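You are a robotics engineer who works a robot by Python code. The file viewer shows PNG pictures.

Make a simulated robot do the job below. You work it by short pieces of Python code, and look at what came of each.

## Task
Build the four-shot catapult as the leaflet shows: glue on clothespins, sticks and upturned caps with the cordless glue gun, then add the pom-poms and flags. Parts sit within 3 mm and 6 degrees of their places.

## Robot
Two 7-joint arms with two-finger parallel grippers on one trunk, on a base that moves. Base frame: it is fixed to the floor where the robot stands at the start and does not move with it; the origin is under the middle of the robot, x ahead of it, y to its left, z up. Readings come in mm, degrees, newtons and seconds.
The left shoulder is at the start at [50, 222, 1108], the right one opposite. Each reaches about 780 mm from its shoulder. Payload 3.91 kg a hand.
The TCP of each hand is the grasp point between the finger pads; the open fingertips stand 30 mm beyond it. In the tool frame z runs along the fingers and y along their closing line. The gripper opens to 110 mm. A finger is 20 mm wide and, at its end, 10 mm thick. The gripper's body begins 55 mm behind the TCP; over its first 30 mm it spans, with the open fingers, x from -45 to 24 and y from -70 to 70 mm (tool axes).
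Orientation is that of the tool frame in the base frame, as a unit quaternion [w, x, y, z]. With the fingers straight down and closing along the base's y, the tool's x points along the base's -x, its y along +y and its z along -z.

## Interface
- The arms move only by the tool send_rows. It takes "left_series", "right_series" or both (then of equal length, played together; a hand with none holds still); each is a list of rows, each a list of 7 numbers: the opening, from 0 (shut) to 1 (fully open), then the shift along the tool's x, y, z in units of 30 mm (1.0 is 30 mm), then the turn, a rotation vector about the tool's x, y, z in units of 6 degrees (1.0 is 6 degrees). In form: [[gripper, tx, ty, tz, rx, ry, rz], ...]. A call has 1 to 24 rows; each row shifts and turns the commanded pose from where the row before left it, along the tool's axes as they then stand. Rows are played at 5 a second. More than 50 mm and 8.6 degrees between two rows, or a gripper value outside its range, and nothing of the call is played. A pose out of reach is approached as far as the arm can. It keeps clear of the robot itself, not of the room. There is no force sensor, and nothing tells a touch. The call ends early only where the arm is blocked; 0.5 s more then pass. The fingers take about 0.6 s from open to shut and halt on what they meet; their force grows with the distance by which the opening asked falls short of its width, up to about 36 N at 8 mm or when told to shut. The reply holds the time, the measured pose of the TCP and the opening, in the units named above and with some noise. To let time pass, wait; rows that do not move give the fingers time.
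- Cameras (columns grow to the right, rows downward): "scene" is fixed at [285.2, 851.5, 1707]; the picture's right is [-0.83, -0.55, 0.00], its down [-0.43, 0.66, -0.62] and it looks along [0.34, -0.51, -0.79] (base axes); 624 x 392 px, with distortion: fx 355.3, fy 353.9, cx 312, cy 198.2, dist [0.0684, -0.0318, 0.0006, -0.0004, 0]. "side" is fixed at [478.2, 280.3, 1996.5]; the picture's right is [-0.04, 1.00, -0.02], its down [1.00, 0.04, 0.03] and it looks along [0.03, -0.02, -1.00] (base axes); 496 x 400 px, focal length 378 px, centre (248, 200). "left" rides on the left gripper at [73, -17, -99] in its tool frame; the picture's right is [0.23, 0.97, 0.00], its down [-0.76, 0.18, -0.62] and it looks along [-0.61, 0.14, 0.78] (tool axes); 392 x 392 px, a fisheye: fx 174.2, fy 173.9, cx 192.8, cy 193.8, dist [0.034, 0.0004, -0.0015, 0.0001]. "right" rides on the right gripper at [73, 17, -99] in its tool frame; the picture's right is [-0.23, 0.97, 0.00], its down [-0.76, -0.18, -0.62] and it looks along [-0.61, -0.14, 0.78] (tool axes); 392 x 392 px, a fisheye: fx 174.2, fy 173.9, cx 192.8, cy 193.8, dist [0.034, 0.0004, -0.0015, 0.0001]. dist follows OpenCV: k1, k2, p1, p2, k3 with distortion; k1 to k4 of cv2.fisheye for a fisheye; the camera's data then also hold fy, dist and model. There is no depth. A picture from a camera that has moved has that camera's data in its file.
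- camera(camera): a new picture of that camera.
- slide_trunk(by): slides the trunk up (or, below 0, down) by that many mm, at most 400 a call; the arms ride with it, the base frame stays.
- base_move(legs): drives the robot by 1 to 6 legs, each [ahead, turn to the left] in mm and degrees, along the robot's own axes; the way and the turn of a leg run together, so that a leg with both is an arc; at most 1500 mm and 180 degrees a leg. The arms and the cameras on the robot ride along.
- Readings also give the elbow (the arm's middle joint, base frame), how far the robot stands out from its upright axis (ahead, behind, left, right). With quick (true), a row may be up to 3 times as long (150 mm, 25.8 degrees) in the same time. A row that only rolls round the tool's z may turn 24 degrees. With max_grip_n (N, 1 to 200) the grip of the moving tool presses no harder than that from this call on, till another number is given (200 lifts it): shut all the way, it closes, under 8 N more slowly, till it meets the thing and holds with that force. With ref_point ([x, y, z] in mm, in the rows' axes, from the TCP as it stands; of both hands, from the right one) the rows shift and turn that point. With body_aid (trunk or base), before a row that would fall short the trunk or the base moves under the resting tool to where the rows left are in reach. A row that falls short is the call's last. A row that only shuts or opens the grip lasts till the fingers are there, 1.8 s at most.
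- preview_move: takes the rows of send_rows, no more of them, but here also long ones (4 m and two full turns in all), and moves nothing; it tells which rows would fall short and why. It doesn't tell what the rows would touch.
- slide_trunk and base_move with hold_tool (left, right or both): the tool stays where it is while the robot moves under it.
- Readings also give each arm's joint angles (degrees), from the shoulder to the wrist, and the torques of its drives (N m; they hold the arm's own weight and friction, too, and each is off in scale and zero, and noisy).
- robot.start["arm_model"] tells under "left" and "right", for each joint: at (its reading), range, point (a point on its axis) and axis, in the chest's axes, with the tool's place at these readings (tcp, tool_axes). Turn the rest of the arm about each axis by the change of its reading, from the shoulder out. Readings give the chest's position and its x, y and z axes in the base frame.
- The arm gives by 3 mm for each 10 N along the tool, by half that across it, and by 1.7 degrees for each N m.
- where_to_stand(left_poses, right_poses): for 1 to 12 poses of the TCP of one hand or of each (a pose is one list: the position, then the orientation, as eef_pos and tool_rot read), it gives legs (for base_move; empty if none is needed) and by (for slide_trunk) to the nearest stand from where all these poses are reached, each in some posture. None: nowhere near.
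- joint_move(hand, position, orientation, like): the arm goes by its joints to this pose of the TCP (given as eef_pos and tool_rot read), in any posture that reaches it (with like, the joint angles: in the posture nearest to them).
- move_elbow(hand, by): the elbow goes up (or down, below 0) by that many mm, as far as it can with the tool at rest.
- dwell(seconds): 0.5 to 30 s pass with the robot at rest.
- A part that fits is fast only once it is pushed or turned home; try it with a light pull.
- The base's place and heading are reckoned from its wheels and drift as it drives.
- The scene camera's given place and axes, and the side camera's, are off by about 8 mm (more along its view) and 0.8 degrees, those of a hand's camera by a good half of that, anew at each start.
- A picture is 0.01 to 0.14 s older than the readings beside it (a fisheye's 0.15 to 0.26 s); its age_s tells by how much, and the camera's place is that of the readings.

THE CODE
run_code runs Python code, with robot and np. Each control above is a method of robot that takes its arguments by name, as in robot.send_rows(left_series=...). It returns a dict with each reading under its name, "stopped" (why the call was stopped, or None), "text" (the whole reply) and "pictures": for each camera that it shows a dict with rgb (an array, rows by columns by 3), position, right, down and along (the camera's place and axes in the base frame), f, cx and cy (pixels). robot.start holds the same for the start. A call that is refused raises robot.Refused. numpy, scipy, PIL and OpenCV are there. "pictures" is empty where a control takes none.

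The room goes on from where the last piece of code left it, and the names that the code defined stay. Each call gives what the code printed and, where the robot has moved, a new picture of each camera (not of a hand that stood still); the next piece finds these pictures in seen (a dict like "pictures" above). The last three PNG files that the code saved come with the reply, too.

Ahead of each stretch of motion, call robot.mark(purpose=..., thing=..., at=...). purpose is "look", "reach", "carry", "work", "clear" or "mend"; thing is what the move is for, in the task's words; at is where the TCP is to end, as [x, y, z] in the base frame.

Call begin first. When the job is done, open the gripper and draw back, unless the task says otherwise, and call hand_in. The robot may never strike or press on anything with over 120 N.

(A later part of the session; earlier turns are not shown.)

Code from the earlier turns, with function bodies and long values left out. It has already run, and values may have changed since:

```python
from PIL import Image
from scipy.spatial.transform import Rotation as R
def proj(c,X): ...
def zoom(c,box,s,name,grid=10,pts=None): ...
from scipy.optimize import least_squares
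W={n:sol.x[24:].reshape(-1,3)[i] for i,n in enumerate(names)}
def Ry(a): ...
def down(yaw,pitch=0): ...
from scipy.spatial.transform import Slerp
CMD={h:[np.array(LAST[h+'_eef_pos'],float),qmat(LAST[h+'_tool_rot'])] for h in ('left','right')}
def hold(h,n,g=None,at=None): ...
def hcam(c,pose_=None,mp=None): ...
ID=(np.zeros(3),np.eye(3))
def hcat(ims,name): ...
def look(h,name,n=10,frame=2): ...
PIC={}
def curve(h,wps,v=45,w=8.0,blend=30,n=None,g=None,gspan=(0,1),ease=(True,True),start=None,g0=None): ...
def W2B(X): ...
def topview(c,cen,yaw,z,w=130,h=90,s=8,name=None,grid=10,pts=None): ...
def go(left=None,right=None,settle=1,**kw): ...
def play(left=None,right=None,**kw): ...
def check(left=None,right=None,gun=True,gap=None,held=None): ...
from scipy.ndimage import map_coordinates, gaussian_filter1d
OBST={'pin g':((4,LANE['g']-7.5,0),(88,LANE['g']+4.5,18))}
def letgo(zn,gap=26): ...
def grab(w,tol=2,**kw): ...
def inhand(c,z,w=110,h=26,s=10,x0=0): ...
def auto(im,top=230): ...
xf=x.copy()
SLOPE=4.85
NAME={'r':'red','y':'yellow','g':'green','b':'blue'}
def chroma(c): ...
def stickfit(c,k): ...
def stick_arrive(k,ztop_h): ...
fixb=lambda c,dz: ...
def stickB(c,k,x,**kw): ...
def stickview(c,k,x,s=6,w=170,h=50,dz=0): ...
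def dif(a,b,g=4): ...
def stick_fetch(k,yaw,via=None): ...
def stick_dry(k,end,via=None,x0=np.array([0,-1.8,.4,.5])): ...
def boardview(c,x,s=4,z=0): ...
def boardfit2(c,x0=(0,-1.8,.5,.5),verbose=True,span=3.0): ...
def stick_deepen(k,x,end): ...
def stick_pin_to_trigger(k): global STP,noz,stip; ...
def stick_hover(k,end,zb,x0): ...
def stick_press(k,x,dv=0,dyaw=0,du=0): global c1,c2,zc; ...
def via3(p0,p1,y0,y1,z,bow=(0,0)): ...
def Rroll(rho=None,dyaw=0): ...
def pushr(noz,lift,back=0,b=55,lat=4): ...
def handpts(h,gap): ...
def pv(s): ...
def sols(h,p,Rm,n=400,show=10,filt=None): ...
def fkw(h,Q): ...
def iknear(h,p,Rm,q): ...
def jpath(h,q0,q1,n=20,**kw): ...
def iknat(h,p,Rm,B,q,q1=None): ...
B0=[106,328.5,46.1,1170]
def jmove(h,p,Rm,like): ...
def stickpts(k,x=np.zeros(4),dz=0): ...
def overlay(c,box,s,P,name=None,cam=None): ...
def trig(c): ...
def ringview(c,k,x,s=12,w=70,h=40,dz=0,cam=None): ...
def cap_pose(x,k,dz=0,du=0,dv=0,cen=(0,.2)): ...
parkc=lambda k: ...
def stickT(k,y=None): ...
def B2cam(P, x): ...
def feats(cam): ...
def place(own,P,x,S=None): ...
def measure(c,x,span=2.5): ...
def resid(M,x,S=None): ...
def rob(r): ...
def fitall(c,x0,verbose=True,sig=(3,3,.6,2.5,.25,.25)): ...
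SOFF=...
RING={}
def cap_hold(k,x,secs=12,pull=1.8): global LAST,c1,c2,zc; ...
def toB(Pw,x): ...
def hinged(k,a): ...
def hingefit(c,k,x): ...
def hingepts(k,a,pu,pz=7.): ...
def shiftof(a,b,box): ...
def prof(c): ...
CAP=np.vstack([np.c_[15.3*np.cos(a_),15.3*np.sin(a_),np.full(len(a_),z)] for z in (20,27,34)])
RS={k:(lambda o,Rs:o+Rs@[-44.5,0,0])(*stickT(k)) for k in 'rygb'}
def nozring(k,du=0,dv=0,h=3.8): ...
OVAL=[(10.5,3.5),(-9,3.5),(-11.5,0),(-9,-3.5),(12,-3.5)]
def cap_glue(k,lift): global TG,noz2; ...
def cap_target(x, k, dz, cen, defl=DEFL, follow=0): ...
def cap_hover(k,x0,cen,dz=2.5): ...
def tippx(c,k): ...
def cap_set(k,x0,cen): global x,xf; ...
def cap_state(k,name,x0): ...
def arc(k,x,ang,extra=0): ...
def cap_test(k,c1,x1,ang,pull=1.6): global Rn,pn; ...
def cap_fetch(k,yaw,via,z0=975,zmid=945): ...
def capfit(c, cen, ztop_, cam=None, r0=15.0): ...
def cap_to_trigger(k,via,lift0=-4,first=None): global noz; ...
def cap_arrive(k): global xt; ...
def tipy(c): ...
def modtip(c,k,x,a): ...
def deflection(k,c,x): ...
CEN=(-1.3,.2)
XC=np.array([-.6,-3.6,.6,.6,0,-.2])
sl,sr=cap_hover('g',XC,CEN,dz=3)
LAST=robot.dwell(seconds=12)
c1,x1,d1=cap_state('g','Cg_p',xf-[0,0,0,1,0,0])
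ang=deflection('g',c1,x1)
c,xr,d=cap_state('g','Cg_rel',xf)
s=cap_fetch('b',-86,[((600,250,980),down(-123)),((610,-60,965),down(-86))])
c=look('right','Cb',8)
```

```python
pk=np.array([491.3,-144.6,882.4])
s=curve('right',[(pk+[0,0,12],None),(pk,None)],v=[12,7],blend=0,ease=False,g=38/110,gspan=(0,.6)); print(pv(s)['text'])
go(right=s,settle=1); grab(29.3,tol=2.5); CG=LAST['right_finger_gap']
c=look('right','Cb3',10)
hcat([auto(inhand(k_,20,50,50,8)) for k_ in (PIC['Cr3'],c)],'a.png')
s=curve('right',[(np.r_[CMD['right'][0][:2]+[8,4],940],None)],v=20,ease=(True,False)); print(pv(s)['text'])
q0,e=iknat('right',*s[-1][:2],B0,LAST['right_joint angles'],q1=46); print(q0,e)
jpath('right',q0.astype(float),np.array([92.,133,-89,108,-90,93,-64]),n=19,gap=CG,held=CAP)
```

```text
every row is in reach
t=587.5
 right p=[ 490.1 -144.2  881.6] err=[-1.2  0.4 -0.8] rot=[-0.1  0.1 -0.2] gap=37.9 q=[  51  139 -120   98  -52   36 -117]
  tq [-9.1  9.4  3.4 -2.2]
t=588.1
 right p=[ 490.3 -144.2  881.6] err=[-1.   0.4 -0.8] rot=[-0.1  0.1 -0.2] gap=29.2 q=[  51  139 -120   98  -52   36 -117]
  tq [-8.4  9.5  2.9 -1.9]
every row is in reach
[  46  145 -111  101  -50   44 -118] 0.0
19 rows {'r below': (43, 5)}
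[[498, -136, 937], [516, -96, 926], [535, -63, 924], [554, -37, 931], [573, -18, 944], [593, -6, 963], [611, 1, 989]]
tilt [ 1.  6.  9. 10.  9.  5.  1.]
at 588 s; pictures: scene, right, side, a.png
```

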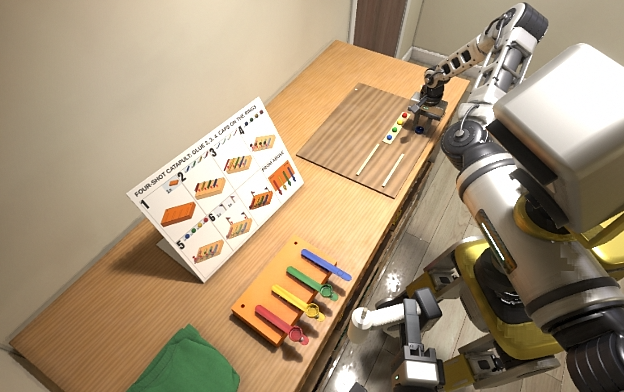

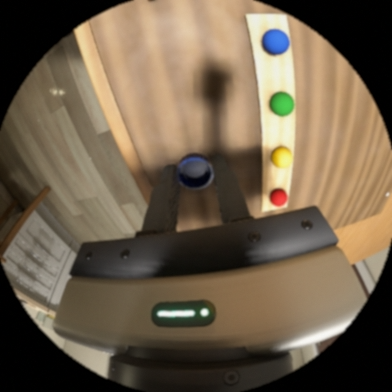

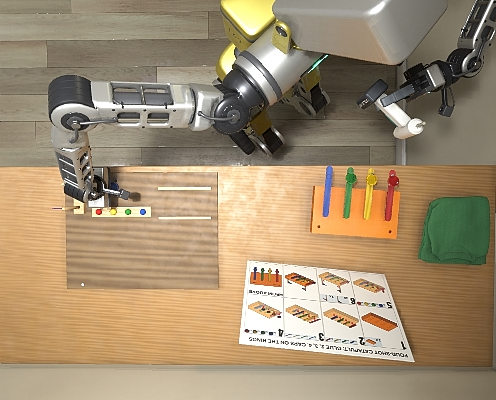

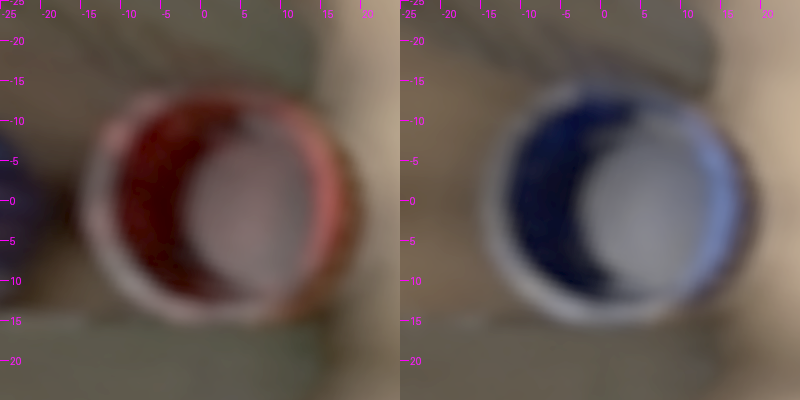

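```python
RS['b'][2]+=.8
robot.mark(purpose='carry',thing='blue cap, by way of the glue gun trigger',at=[float(a) for a in pushr(nozring('b',*OVAL[0]),-4)[0]])
go(right=s,settle=0)
jmove('right',(612,0,990),down(-95),[97,133,-90,109,-93,97,-64])
sl,sr=cap_to_trigger('b',[((585,200,1010),Slerp([0,1],R.from_matrix([down(-95),Rroll()]))(.55).as_matrix())])
go(left=sl,right=sr,settle=2); cap_arrive('b')
```

```text
t=589.3
 right p=[ 498.5 -140.3  940.4] err=[-0.8  0.3  0.4] rot=[-0.1  0.1 -0.2] gap=29.2 q=[  46  145 -111  101  -50   44 -117]
  tq [-7.8 10.7  3.4 -2.9]
t=591.6
 right p=[611.4   0.2 990.1] err=[-0.6  0.2  0.1] rot=[0.2 0.1 0.2] gap=29.2 q=[ 91 133 -88 108 -90  93 -64]
time: 591.6
16 rows {'l below': (54, 15), 'l pin g': (54, 15), 'l pin b': (24, 12), 'l stick b': (0, 12), 'l stick g': (39, 12), 'l stick y': (74, 15), 'l stick r': (93, 12), 'l cap r': (83, 15), 'l cap y': (62, 15), 'l cap g': (27, 15), 'r below': (80, 15), 'r pin b': (60, 15), 'r stick b': (41, 15), 'r stick g': (92, 15), 'r cap g': (81, 15), 'hands': (15, 15, array([  7., -30.,  -1.]))}
every row is in reach
t=595.3
 left p=[ 364.1  447.2 1011.7] err=[-2.1  0.  -1.4] rot=[-0.1 -0.2 -0.2] gap=31.6 q=[  74   30 -107  116   21   21  -47]
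 right p=[421.  437.8 958.7] err=[0.5 0.1 0.5] rot=[-0.1  0.   0.1] gap=29.2 q=[  81   79 -107  127  -41   41    5]
  tq [7.7 1.4 5.3 2.1]
trigger 144.79999999999998
fit [-3.16 -0.75  0.38 -1.55  0.66 -0.02] n 143 med px 0.24
at 595 s; pictures: scene, right, left, side, a.png, b.png
```

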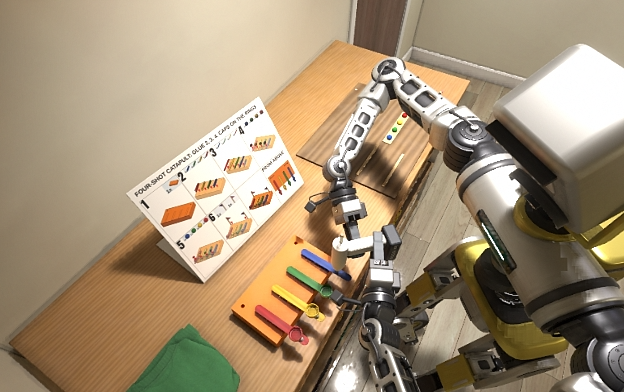

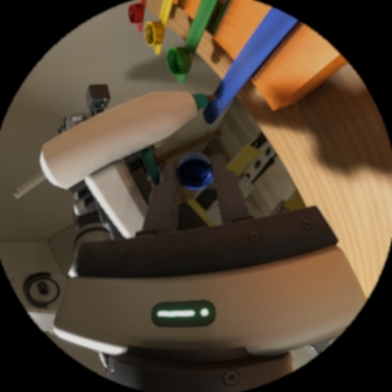

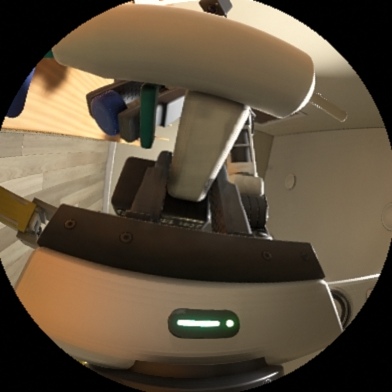

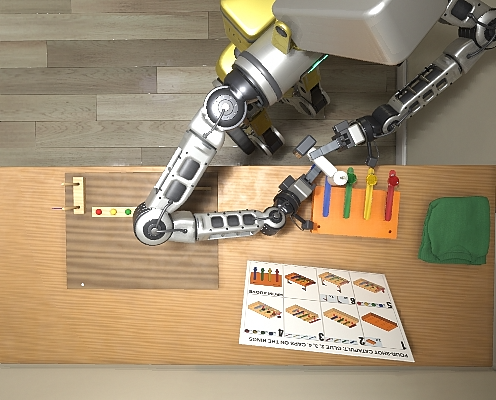

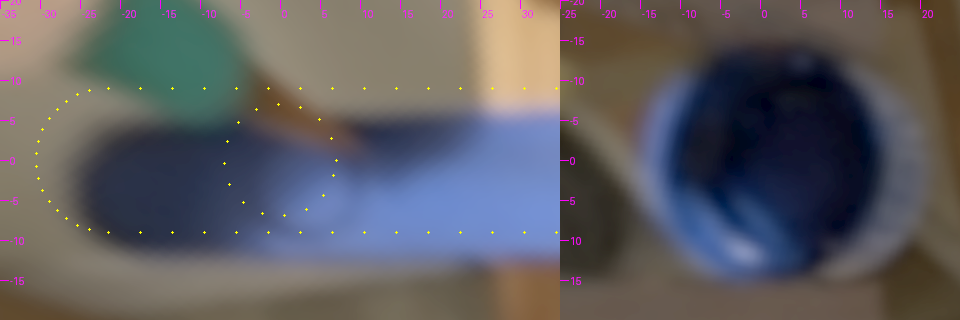

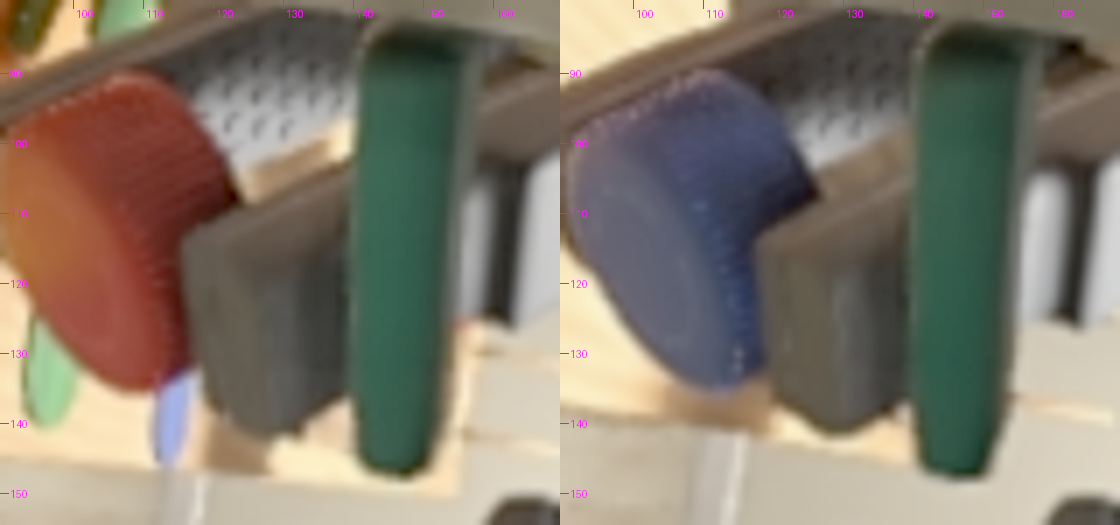

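```python
RING['b'][2]=23.2; CZ=34.0; CEN=(-.9,.2)
cap_glue('b',7.0)
XC=np.array([-1.4,-3.3,.6,-.5,.2,.1])
sl,sr=cap_hover('b',XC,CEN,dz=3.5)
```

```text
t=596.4
 right p=[421.4 437.9 967.7] err=[ 0.9  0.2 -1.5] rot=[-0.2 -0.   0. ] gap=29.2 q=[  83   80 -106  128  -42   42    8]
  tq [9.9 1.8 6.6 3.5]
trigger at 156.7
t=599.1
 left p=[ 365.9  440.9 1011.1] err=[-1.7  0.7 -1.9] rot=[-0.1 -0.4 -0.2] gap=31.6 q=[  75   29 -107  116   23   20  -49]
 right p=[422.3 429.9 969.2] err=[ 0.4 -0.8  0.1] rot=[-0.2 -0.1 -0.1] gap=29.2 q=[  82   82 -105  128  -42   43    7]
  tq [8.8 1.  6.1 4. ]
trigger at 159.1
fit [-3.63  0.19  0.39 -0.5   0.97 -0.18] n 132 med px 0.26
3 rows {'l below': (53, 0), 'l pin g': (58, 0), 'l pin b': (23, 0), 'l stick b': (0, 0), 'l stick g': (45, 0), 'l stick y': (74, 0), 'l stick r': (98, 0), 'l cap r': (87, 0), 'l cap y': (62, 0), 'l cap g': (33, 0), 'r below': (82, 2), 'r pin b': (65, 1), 'r stick b': (49, 1), 'r cap g': (90, 1), 'hands': (9, 0, array([  7., -30.,   2.]))}
3 rows {'l below': (99, 0), 'l pin g': (77, 0), 'l pin b': (67, 0), 'l stick b': (36, 0), 'l stick g': (50, 0), 'l stick y': (96, 2), 'l cap y': (85, 0), 'l cap g': (37, 0), 'r below': (82, 2), 'r pin b': (57, 2), 'r stick b': (43, 2), 'r stick g': (93, 2), 'r cap g': (82, 2), 'hands': (45, 0, array([ 10., -26.,  31.]))}
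3 rows {'l stick g': (97, 0), 'l stick y': (97, 0), 'l cap y': (97, 0), 'l cap g': (98, 0), 'r below': (72, 2), 'r pin g': (79, 2), 'r pin b': (41, 2), 'r stick b': (27, 2), 'r stick g': (64, 2), 'r cap g': (52, 2)}
3 rows {'r below': (71, 0), 'r pin g': (53, 2), 'r pin b': (27, 2), 'r stick b': (12, 2), 'r stick g': (34, 2), 'r stick y': (92, 2), 'r cap y': (82, 2), 'r cap g': (23, 2)}
2 rows {'r below': (62, 1), 'r pin g': (46, 1), 'r pin y': (97, 1), 'r pin b': (20, 1), 'r stick b': (0, 1), 'r stick g': (28, 1), 'r stick y': (88, 0), 'r cap y': (78, 1), 'r cap g': (21, 0), 'hands': (96, 0, array([-26., -72., -94.]))}
at 599 s; pictures: scene, right, left, side, a.png
```

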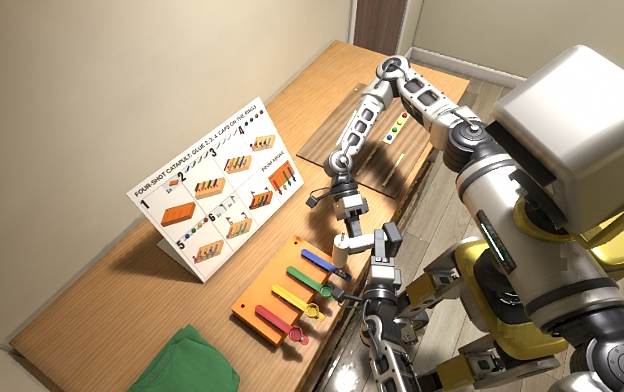

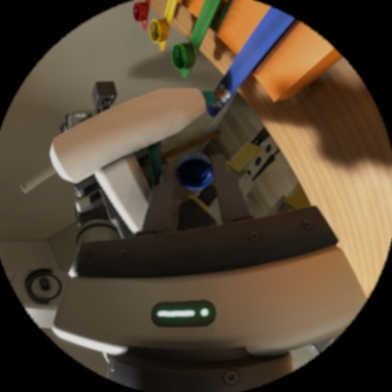

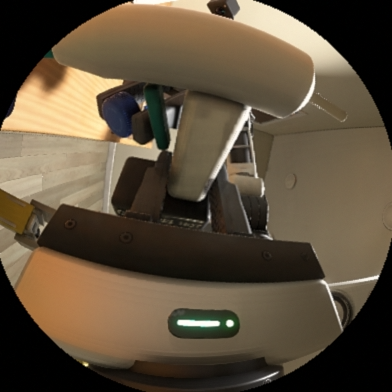

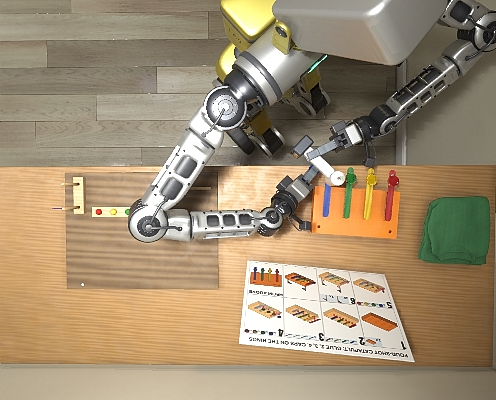

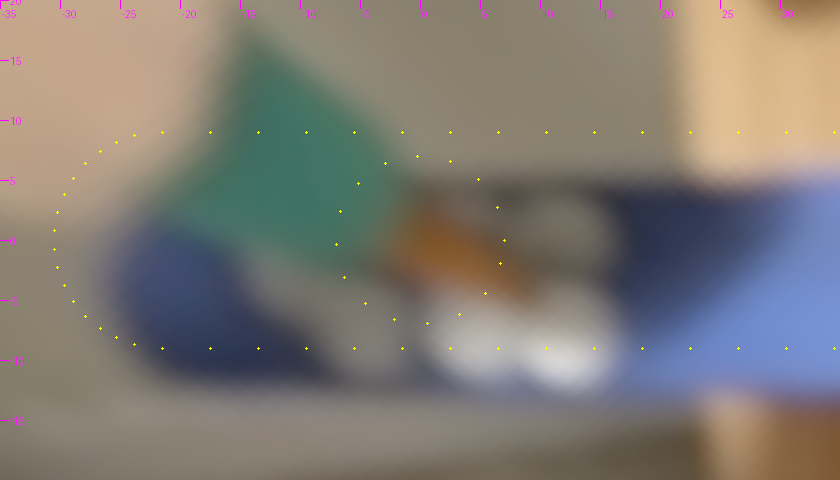

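```python
go(left=sl,right=sr,settle=2)
cap_set('b',XC,CEN)
LAST=robot.dwell(seconds=.5)
c1,x1,d1=cap_state('b','Cb_p',xf-[0,0,0,1,0,0]); ang=deflection('b',c1,x1)
hcat([overlay(k_,(172,135,218,205),6,B2cam(hingepts('b',a,43),x_)) for k_,x_,a in ((PIC['HCb'],xf,0),(c1,x1,ang))],'a.png')
```

```text
t=602.4
 left p=[ 239.4  591.1 1095. ] err=[-2.4  1.  -3.5] rot=[-0.1 -0.2 -0. ] gap=31.6 q=[ 106   67 -126  127   11   50  -27]
 right p=[421.  496.3 937.5] err=[-1.2 -0.7 -0. ] rot=[-0.2 -0.   0.1] gap=29.2 q=[ 102   37 -113  122  -87   70  108]
  tq [15.3  0.4  6.6  0.7]
fit [-0.91 -2.75  0.73 -0.96 -0.03  0.46] n 222 med px 0.37
to contact [ 1.1  0.5 -3.1] to press [ 0.6  0.5 -5.9]
t=603.1
 right p=[422.6 498.1 931.6] err=[-0.3  0.6 -0. ] rot=[ 0.3 -0.1  0. ] gap=29.2 q=[ 101   37 -113  122  -88   69  108]
  tq [13.5  0.4  5.2  0.8]
glue age 4.0
fit [-1.23 -3.29  0.64 -1.73 -0.23  0.37] n 219 med px 0.45
Cb_p cap bottom - ring [ 0.1  0.3 -2.2] held back 0.8
bias -2.11 tip 192.77 pin open by 1.41 deg
at 604 s; pictures: scene, right, left, side, a.png
```

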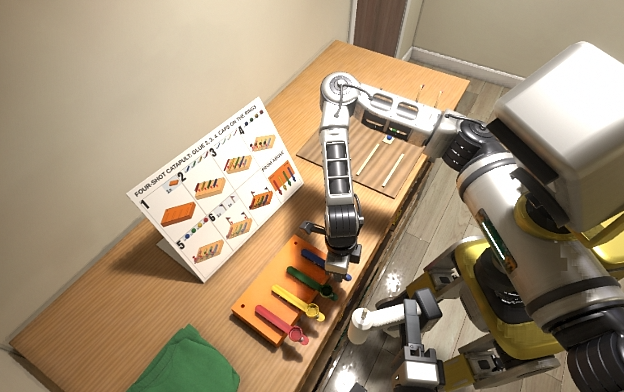

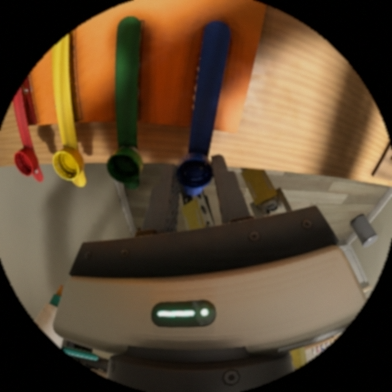

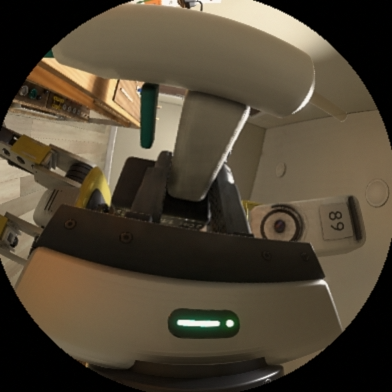

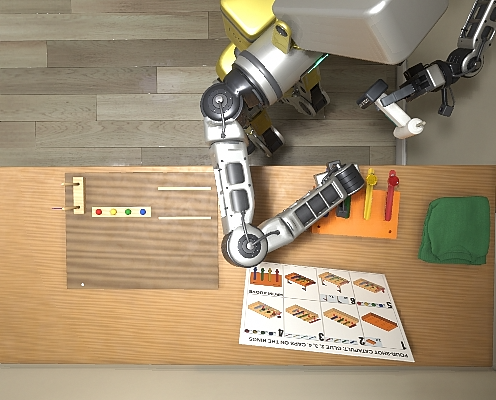

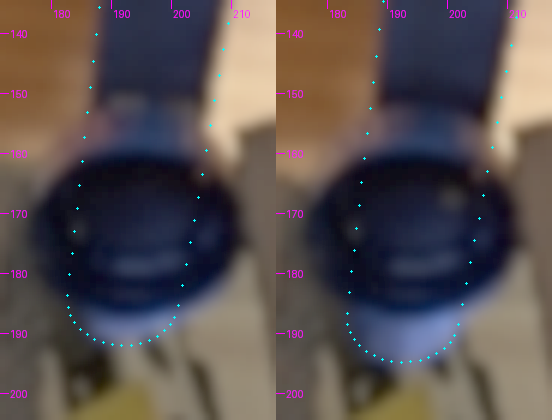

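```python
LAST=robot.dwell(seconds=11.5)
c1,x1,d1=cap_state('b','Cb_p',xf-[0,0,0,1,0,0]); ang=deflection('b',c1,x1)
xf[3]=x1[3]+1.0
c2,x2=cap_test('b',c1,x1,1.5,pull=2.6)
```

```text
fit [-1.13 -3.22  0.6  -1.61 -0.21  0.39] n 221 med px 0.48
Cb_p cap bottom - ring [ 0.1  0.2 -2.3] held back 0.7
bias -2.11 tip 192.98 pin open by 1.25 deg
t=616.6
 right p=[424.9 496.3 936.3] err=[ 0.7 -1.2 -0.8] rot=[ 0.  -0.1 -0.1] gap=29.2 q=[ 101   38 -112  121  -86   69  106]
  tq [15.7 -0.   6.9  0.8]
fit [-1.09 -3.19  0.56  1.75 -0.23  1.17] n 206 med px 0.33
Cb_u cap bottom - ring [ 0.2  0.1 -1.2] held back -2.4
tip 192.98 -> 190.0
at 617 s; pictures: scene, right, side, a.png
```

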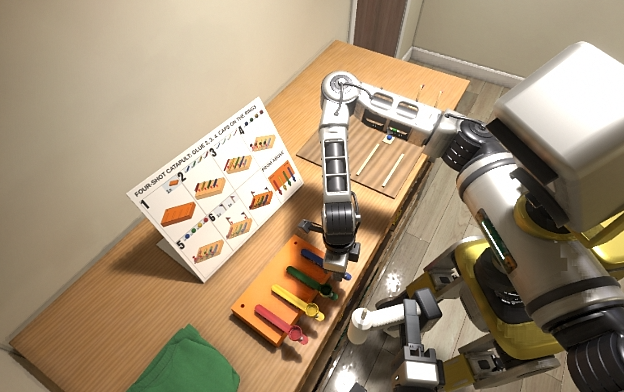

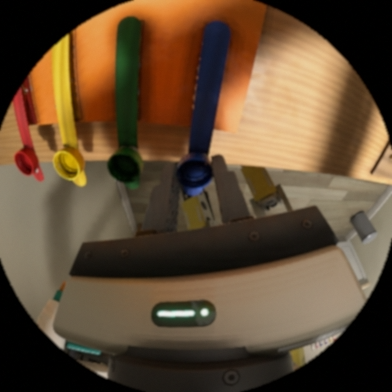

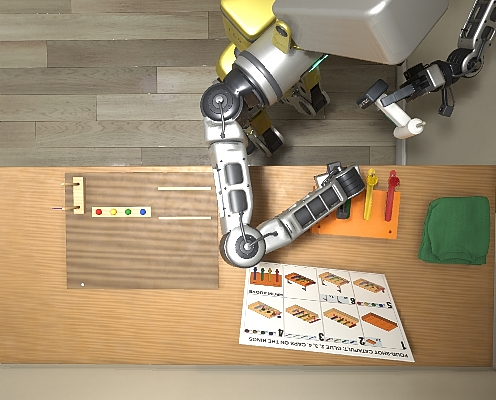

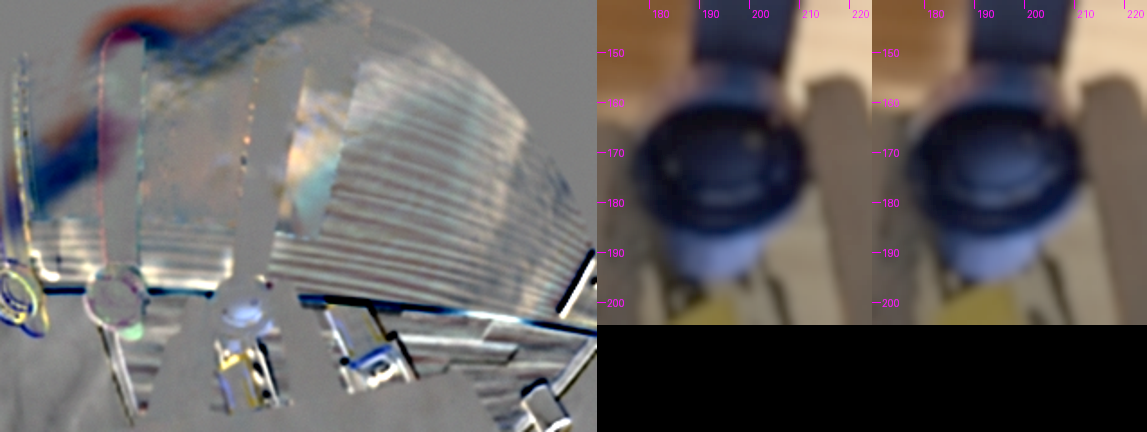

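```python
robot.mark(purpose='clear',thing='blue cap',at=[float(a) for a in CMD['right'][0]+[0,0,30]])
letgo(CMD['right'][0][2]-2.6,39)
OBST['cap b']=((-46,-106,22),(-15,-75,39))
c,xr,d=cap_state('b','Cb_rel',xf)
ringview(c,'b',xr[:4],s=7,w=90,h=50,dz=-.6+15).save('b.png')
def ballpts(cam,cen,r,n=24):
    d=cen-cam['position']; D=np.linalg.norm(d); d=d/D; e1=np.cross(d,[1,0,0.]); e1/=np.linalg.norm(e1); e2=np.cross(d,e1); a=np.arange(n)*2*np.pi/n
    N=np.outer(np.cos(a),e1)+np.outer(np.sin(a),e2); return cen+r/np.sqrt(1-(r/D)**2)*N,N
def balledges(cam,cen,r,span=4):
    P,N=ballpts(cam,cen,r); t=np.arange(-span,span+.01,.1); uv=proj(cam,(P[:,None]+t[None,:,None]*N[:,None]).reshape(-1,3)); Lg=np.sqrt(cam['f32']+2)
    V=np.stack([map_coordinates(Lg[...,j],[uv[:,1],uv[:,0]],order=1) for j in range(3)],-1).reshape(len(P),len(t),3)
    G=np.linalg.norm(gaussian_filter1d(V,5,axis=1,order=1,mode='nearest'),axis=2); Gw=np.maximum(G-.6*G.max(1,keepdims=True),0); tt=(Gw*t).sum(1)/Gw.sum(1)
    E=P+tt[:,None]*N-cam['position']; return E/np.linalg.norm(E,axis=1)[:,None]
def ballfit(cams,cen,r,sig=(6,6,4,2)):
    x0=np.r_[cen,r]; x=x0.copy()
    for it in range(4):
        Es=[balledges(cm,x[:3],x[3]) for cm in cams]
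        f=lambda y:np.r_[np.concatenate([rob((np.linalg.norm(np.cross(y[:3]-cm['position'],E),axis=1)-y[3])/.5) for cm,E in zip(cams,Es)]),(y-x0)/sig]
        x=least_squares(f,x).x
    return x
for k,ns in (('b',['Cb','Cb3','Cg','Cg3','Sy','Sy3']),('g',['Cb','Cb3','Cg','Sy','Sy3']),('y',['Cb','Cb3']),('r',['Cb','Cb3'])):
    y=ballfit([hcam(PIC[n]) for n in ns],W[k+'pom'],9); print(k,y.round(1),W[k+'pom'].round(1))
auto(zoom(PIC['Cb3'],(235,5,315,220),4,None)).save('a.png')
```

```text
t=617.4
 right p=[423.6 497.3 934.5] err=[-0.6 -0.2  0. ] rot=[-0.1 -0.1  0.1] gap=29.2 q=[ 101   38 -113  121  -86   69  106]
  tq [14.7 -0.5  6.5  0.9]
t=617.9
 right p=[424.2 497.3 934.2] err=[ 0.  -0.2 -0.3] rot=[-0.  -0.3  0.1] gap=39.4 q=[ 101   38 -112  121  -86   69  106]
  tq [14.2  0.8  5.7  0.7]
fit [-0.94 -2.87  0.67 -1.49 -0.12  0.74] n 211 med px 0.38
Cb_rel cap bottom - ring [-0.  -0.   0.2] held back 0.9
b [561.3 -49.5 856.2   9. ] [561.1 -48.1 860.1]
g [564.6 -94.4 856.2   9.3] [564.  -93.  860.1]
y [ 568.8 -140.2  857.1    9.8] [ 566.8 -137.8  860.1]
r [ 570.7 -186.1  856.9    8.9] [ 570.  -183.   860.2]
at 618 s; pictures: scene, right, side, b.png, a.png
```

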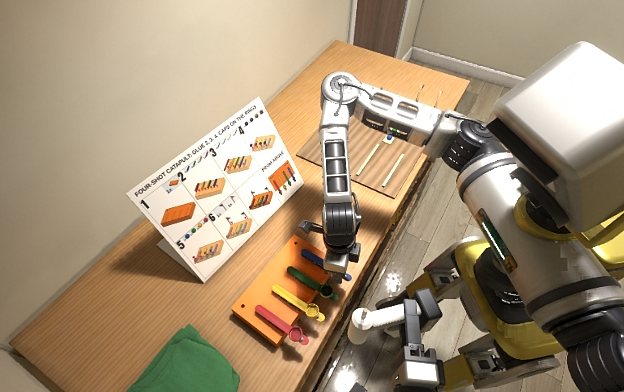

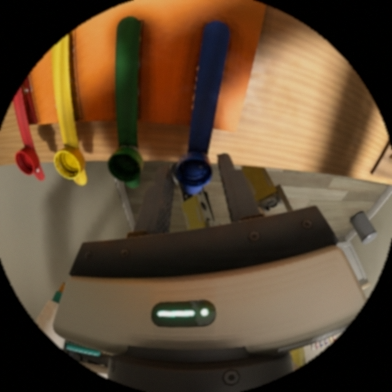

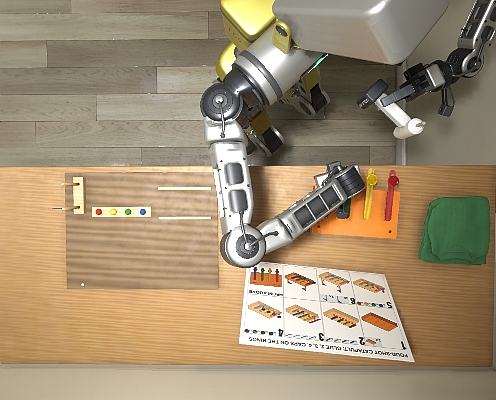

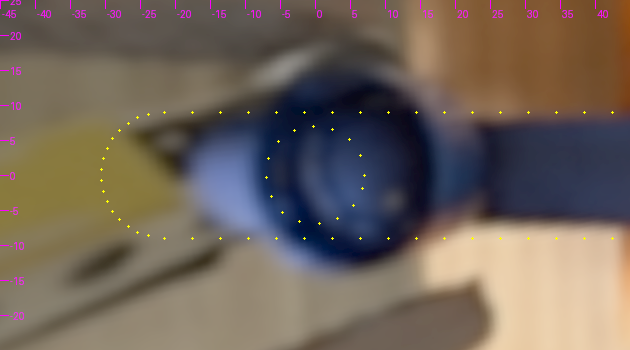

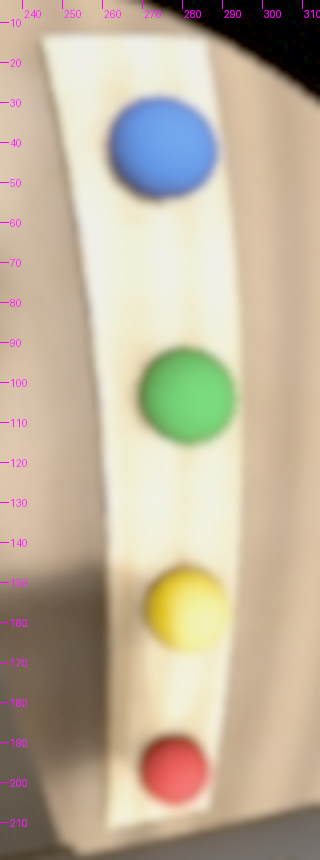

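```python
POM={'b':np.array([561.3,-49.3,857.6]),'g':np.array([564.6,-94.3,857.6]),'y':np.array([567.9,-139.4,857.6]),'r':np.array([571.2,-184.5,857.6])}
PZ=27.2; RPOM=down(-168,6)
def pom_fetch(k,z0=975):
    pk=POM[k]-PZ*RPOM[:,2]; p=CMD['right'][0]
    s=curve('right',[(np.r_[p[:2],z0],None),((590,230,975),None if False else RPOM),(pk+[12,40,55],RPOM),(pk+[0,0,24],None)],v=[20,48,48,24],w=8.4,blend=30,g=34/110,gspan=(.25,.6))
    check(None,s); r=pv(s); print(r['text'][:250])
    if r['text'][:9]!='every row': raise RuntimeError('reach')
    robot.mark(purpose='reach',thing=NAME[k]+' pom-pom',at=[float(a) for a in pk])
    go(right=s,settle=2)
    c=look('right','P'+k,8); y=ballfit([hcam(c)],POM[k],9,sig=(6,6,.5,.3)); print('seen',y.round(1))
    overlay(c,(150,120,240,200),6,ballpts(hcam(c),y[:3],y[3])[0],'a.png'); return y
y=pom_fetch('b')
```

```text
17 rows {'r below': (32, 16), 'r pin g': (46, 0), 'r pin y': (94, 0), 'r pin b': (26, 0), 'r stick b': (11, 0), 'r stick g': (24, 0), 'r stick y': (83, 0), 'r cap y': (75, 0), 'r cap g': (16, 0), 'r cap b': (0, 0), 'hands': (98, 1, array([-26., -72., -66.]))}
every row is in reach
t=622.0
 right p=[563.5 -48.1 908. ] err=[-0.6  0.6 -0.7] rot=[0.2 0.  0.1] gap=33.8 q=[  98  140 -104  105  -98   89    0]
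  tq [-6.6 -1.7  6.2  1.8]
seen [560.5 -49.2 857.6   8.9]
at 622 s; pictures: scene, right, side, a.png
```

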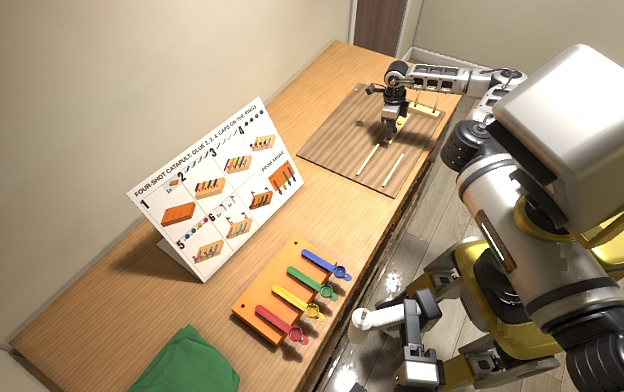

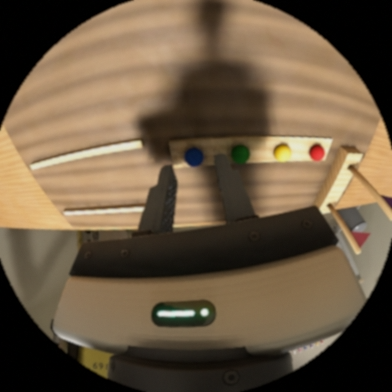

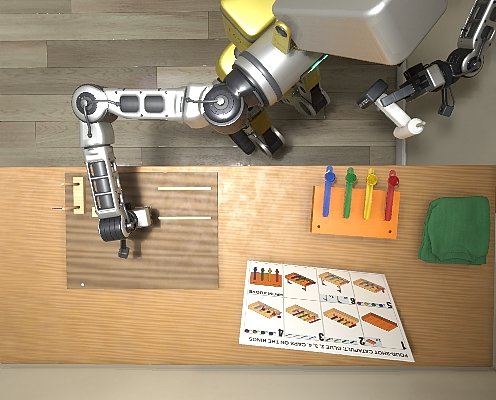

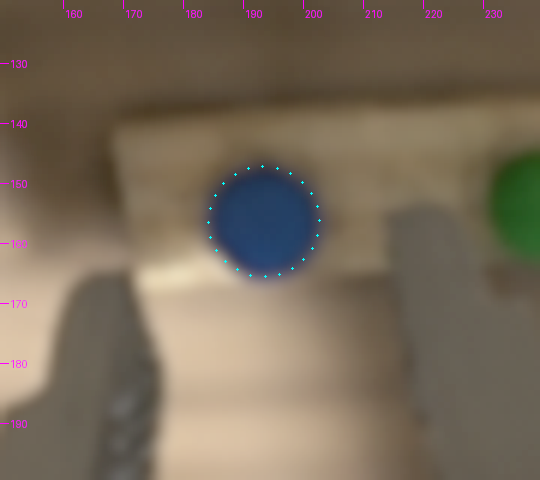

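```python
for n,w in (('flag pink',(489,-247)),('flag purple',(559,-243))):
    b_=W2B(np.array([*w,877.6]))[0]; OBST[n]=((b_[0]-6,b_[1]-50,-30),(b_[0]+6,b_[1]+6,78))
def pom_grab(k,y,Rm=None):
    global PC
    Rm=RPOM if Rm is None else Rm; pk=y[:3]-PZ*Rm[:,2]
    go(right=curve('right',[(pk+[0,0,9],Rm),(pk,None)],v=[11,6],blend=0,ease=False,g=26/110,gspan=(0,.6)),settle=1)
    grab(17,tol=3,max_grip_n=8)
    c=look('right','P2'+k,10); ch=hcam(c,ID); PC=ballfit([ch],np.array([0,0,PZ]),9,sig=(4,1,.8,.2)); print('in hand',PC.round(1))
    overlay(c,(160,135,230,200),7,ballpts(ch,PC[:3],PC[3])[0],'a.png',cam=ch)
pom_grab('b',y)
```

```text
t=622.8
 right p=[563.5 -48.5 884.8] err=[0.2 0.2 0.2] rot=[0.2 0.1 0.1] gap=26.0 q=[  99  140 -109  104 -100   85    0]
  tq [-5.4 -2.1  6.4  1.6]
t=623.8
 right p=[563.2 -48.9 885.1] err=[-0.1 -0.2  0.5] rot=[0.2 0.  0.1] gap=17.8 q=[  99  140 -109  104 -100   85    0]
  tq [-6.8 -2.7  6.4  2. ]
in hand [-0.3 -0.1 27.3  8.8]
at 624 s; pictures: scene, right, side, a.png
```

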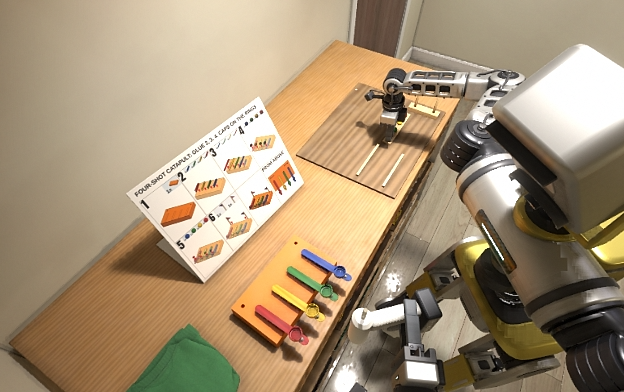

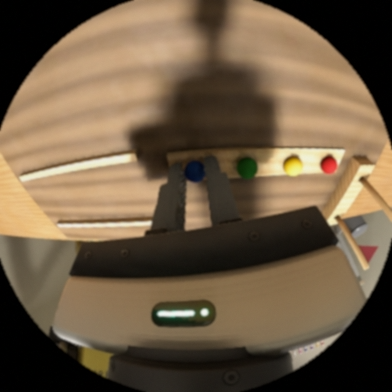

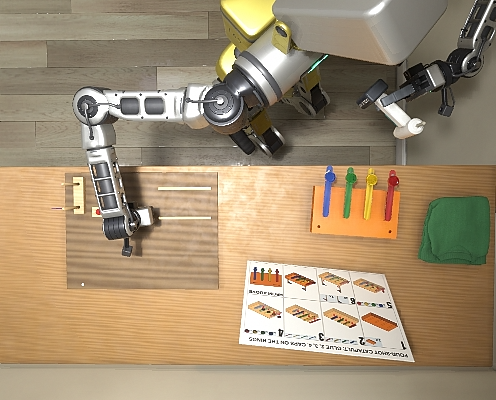

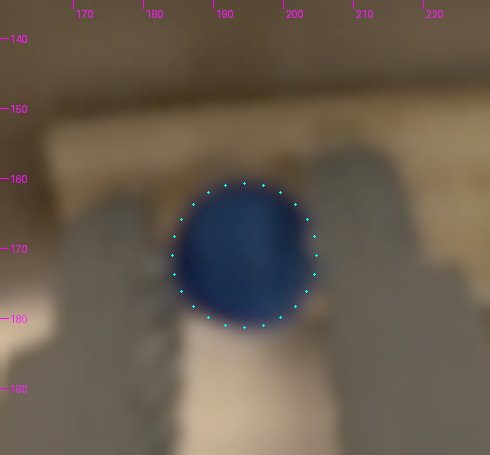

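```python
XC=np.array([-1.0,-3.2,.65,-.6,0,.2]); RPUT=down(-168,5)
def pom_target(k,x,up=0):
    ax=Ry(SLOPE+SOFF[k][4])[:,2]; P=B2cam((RING[k]+ax*(17+30.5-PC[2])+[0,0,up])[None],x)[0]; return P-RPUT@PC[:3]
def pom_carry(k,x0,via=None):
    tp=pom_target(k,x0,5); p=CMD['right'][0]
    s=curve('right',[(p+[4,4,45],None)]+(via or [])+[((575,230,980),RPUT),(tp+[8,-30,32],None),(tp+[0,0,18],None),(tp,None)],v=[20]+[44]*len(via or [])+[48,48,24,11],w=8.4,blend=25)
    check(None,s,gap=18); r=pv(s); print(r['text'][:250])
    if r['text'][:9]!='every row': raise RuntimeError('reach')
    robot.mark(purpose='carry',thing=NAME[k]+' pom-pom',at=[float(a) for a in tp-[0,0,5]])
    go(right=s,settle=2)
    c=look('right','PH'+k,8); x=fitall(c,x0); print('to go',(pom_target(k,x)-CMD['right'][0]).round(1))
    a=np.arange(0,6.28,.3); rim=RING[k]+np.c_[15*np.cos(a),15*np.sin(a),15+0*a]@Ry(SLOPE+SOFF[k][4]).T
    overlay(c,(160,125,230,205),7,B2cam(rim,x),'a.png'); return x
x=pom_carry('b',XC)
```

```text
18 rows {'r below': (18, 0), 'r pin g': (52, 17), 'r pin b': (33, 17), 'r stick b': (17, 17), 'r stick g': (38, 17), 'r stick y': (96, 17), 'r cap y': (86, 17), 'r cap g': (28, 17), 'r cap b': (5, 17)}
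every row is in reach
t=628.0
 right p=[425.1 497.1 952.6] err=[ 0.6  0.1 -0.1] rot=[0.  0.2 0.1] gap=17.8 q=[  94   40 -101  121  -86   79  113]
  tq [14.2  0.8  5.8  0.7]
fit [ 0.01 -3.43  0.42 -0.39 -0.16  0.41] n 209 med px 0.29
to go [ 0.8  0.2 -4.3]
at 628 s; pictures: scene, right, side, a.png
```

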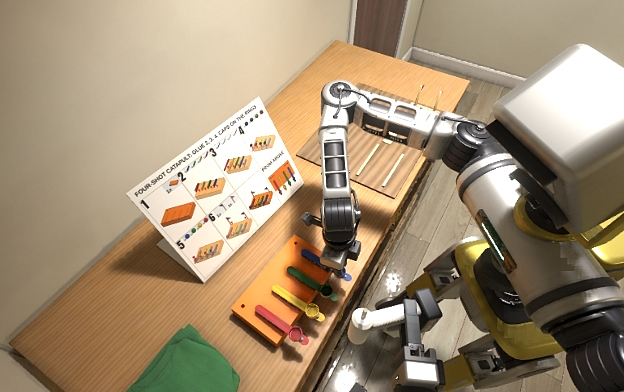

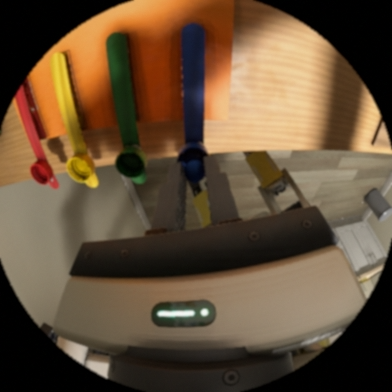

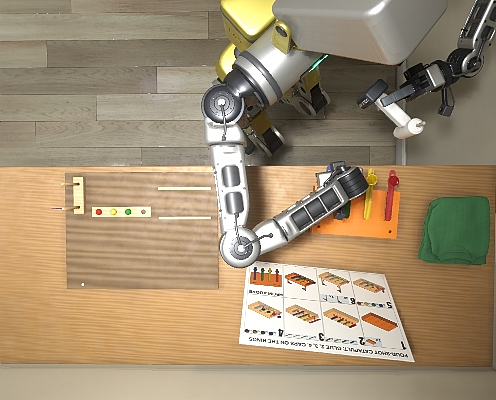

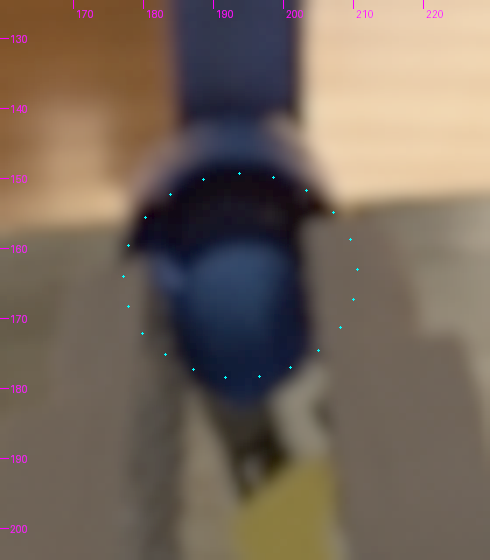

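```python
def pom_drop(k,x):
    tp=pom_target(k,x,-1.0)
    go(right=curve('right',[(tp,None)],v=3.5,ease=False),settle=1)
    robot.mark(purpose='clear',thing=NAME[k]+' pom-pom',at=[float(a) for a in tp+[0,0,25]])
    play(right=hold('right',1,23.5/110)*3)
    c=look('right','PD'+k,8); auto(zoom(c,(160,125,230,205),7,None)).save('a.png')
pom_drop('b',x)
```

```text
t=628.7
 right p=[425.5 497.2 947.7] err=[ 0.2 -0.   0.2] rot=[0.  0.3 0.1] gap=17.8 q=[  94   40 -101  121  -87   79  113]
  tq [14.2 -0.3  6.2  0.5]
t=629.7
 right p=[425.5 497.3 947.6] err=[0.2 0.1 0.1] rot=[0.  0.3 0.1] gap=23.7 q=[  94   40 -101  120  -87   79  113]
  tq [14.4  0.3  6.1  0.9]
at 630 s; pictures: scene, right, side, a.png
```

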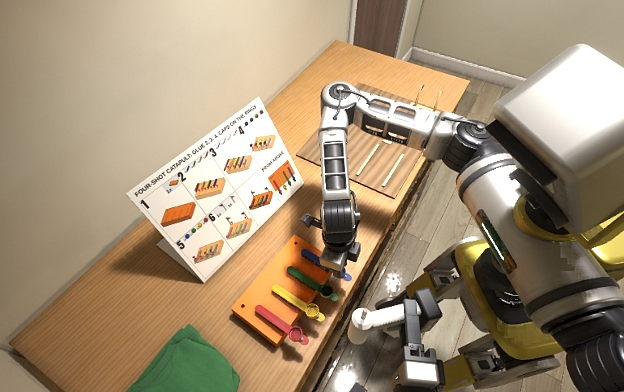

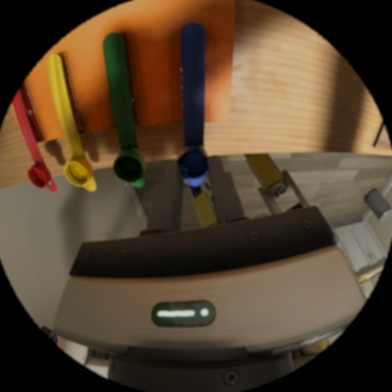

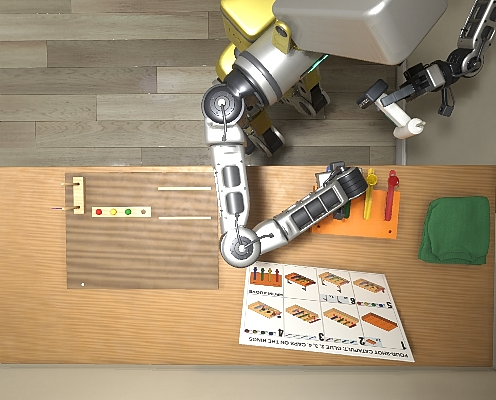

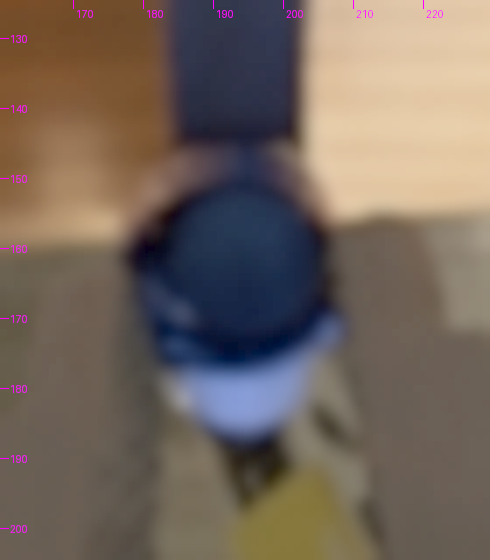

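```python
for k in 'gyr': POM[k][0]-=.7
y=pom_fetch('g',z0=980)
if np.linalg.norm(y[:2]-POM['g'][:2])<3: pom_grab('g',y)
```

```text
18 rows {'r below': (32, 17), 'r pin g': (52, 0), 'r pin b': (36, 0), 'r stick b': (21, 0), 'r stick g': (37, 0), 'r stick y': (94, 0), 'r cap y': (84, 0), 'r cap g': (26, 0), 'r cap b': (9, 0), 'r flag pink': (99, 17), 'r flag purple': (70, 17)}
every row is in reach
t=634.0
 right p=[565.4 -94.7 908.5] err=[-1.3 -1.  -0.2] rot=[-0.1 -0.1 -0.2] gap=33.8 q=[  99  140 -103   96  -99   89   -9]
  tq [-7.9 -2.6  6.4  1.4]
seen [564.3 -93.8 857.6   9. ]
t=635.3
 right p=[566.8 -92.9 884.8] err=[-0.2  0.3  0.1] rot=[-0.1 -0.  -0. ] gap=27.5 q=[ 100  140 -108   95 -100   86   -9]
  tq [-7.1 -2.   6.5  1.6]
t=636.5
 right p=[566.7 -93.4 884.9] err=[-0.3 -0.2  0.2] rot=[-0.2 -0.  -0.1] gap=18.0 q=[ 100  140 -108   95 -100   86   -9]
  tq [-6.6 -3.   6.3  2.1]
in hand [-0.8 -0.  27.3  8.8]
at 637 s; pictures: scene, right, side, a.png
```

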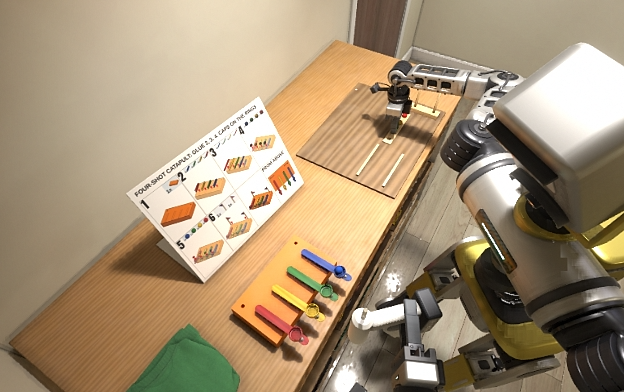

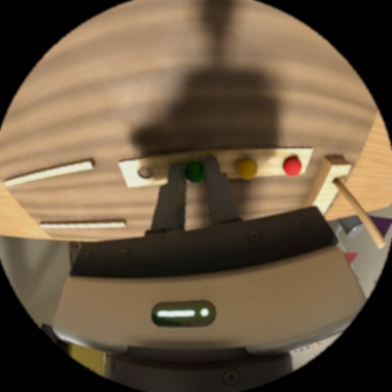

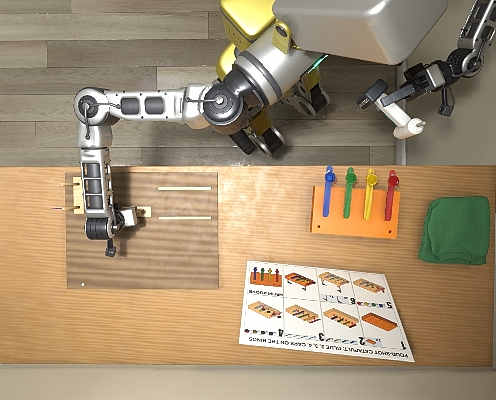

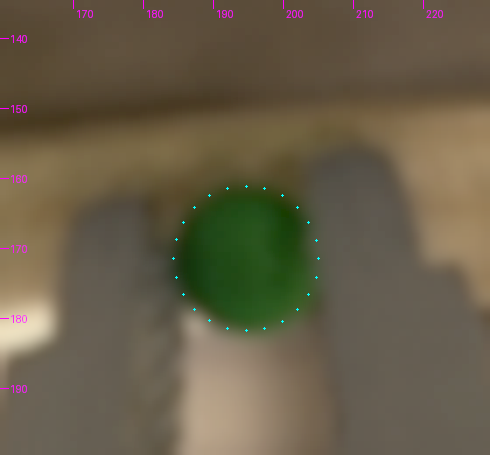

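```python
OBST['cap b']=((-46,-106,22),(-15,-75,45))
XC=np.array([-.4,-3.4,.55,-.4,0,.2])
x=pom_carry('g',XC); Image.open('a.png').save('b.png')
d=pom_target('g',x)-CMD['right'][0]
if np.abs(d[:2]).max()<2.5 and -8<d[2]<-2: pom_drop('g',x)
```

```text
20 rows {'r below': (18, 0), 'r pin g': (33, 19), 'r pin y': (52, 19), 'r pin b': (45, 19), 'r stick b': (31, 19), 'r stick g': (17, 19), 'r stick y': (38, 19), 'r stick r': (95, 19), 'r cap r': (88, 19), 'r cap y': (26, 19), 'r cap g': (5, 19), 'r cap b': (19, 19), 'r flag purple': (70, 0), 'hands': (66, 17, array([-26., -72., -66.]))}
every row is in reach
t=641.2
 right p=[424.9 557.5 952. ] err=[-1.1 -0.  -0.6] rot=[-0.1  0.2  0.1] gap=18.0 q=[  95   30 -101  107  -84   79  110]
  tq [16.9 -0.1  6.4  0.4]
fit [ 0.39 -3.04  0.6  -0.26  0.35 -0.14] n 212 med px 0.24
to go [ 0.5  0.  -5.5]
t=642.1
 right p=[426.4 558.6 945.4] err=[-0.1  1.  -0.7] rot=[-0.2 -0.1  0.1] gap=18.0 q=[  94   30 -101  107  -84   78  110]
  tq [15.9 -0.2  6.3  0.2]
t=643.1
 right p=[426.4 558.7 945.3] err=[-0.1  1.1 -0.8] rot=[-0.2  0.2  0.2] gap=23.8 q=[  94   30 -101  107  -84   78  110]
  tq [16.6  0.2  6.6  0.5]
at 643 s; pictures: scene, right, side, b.png, a.png
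```

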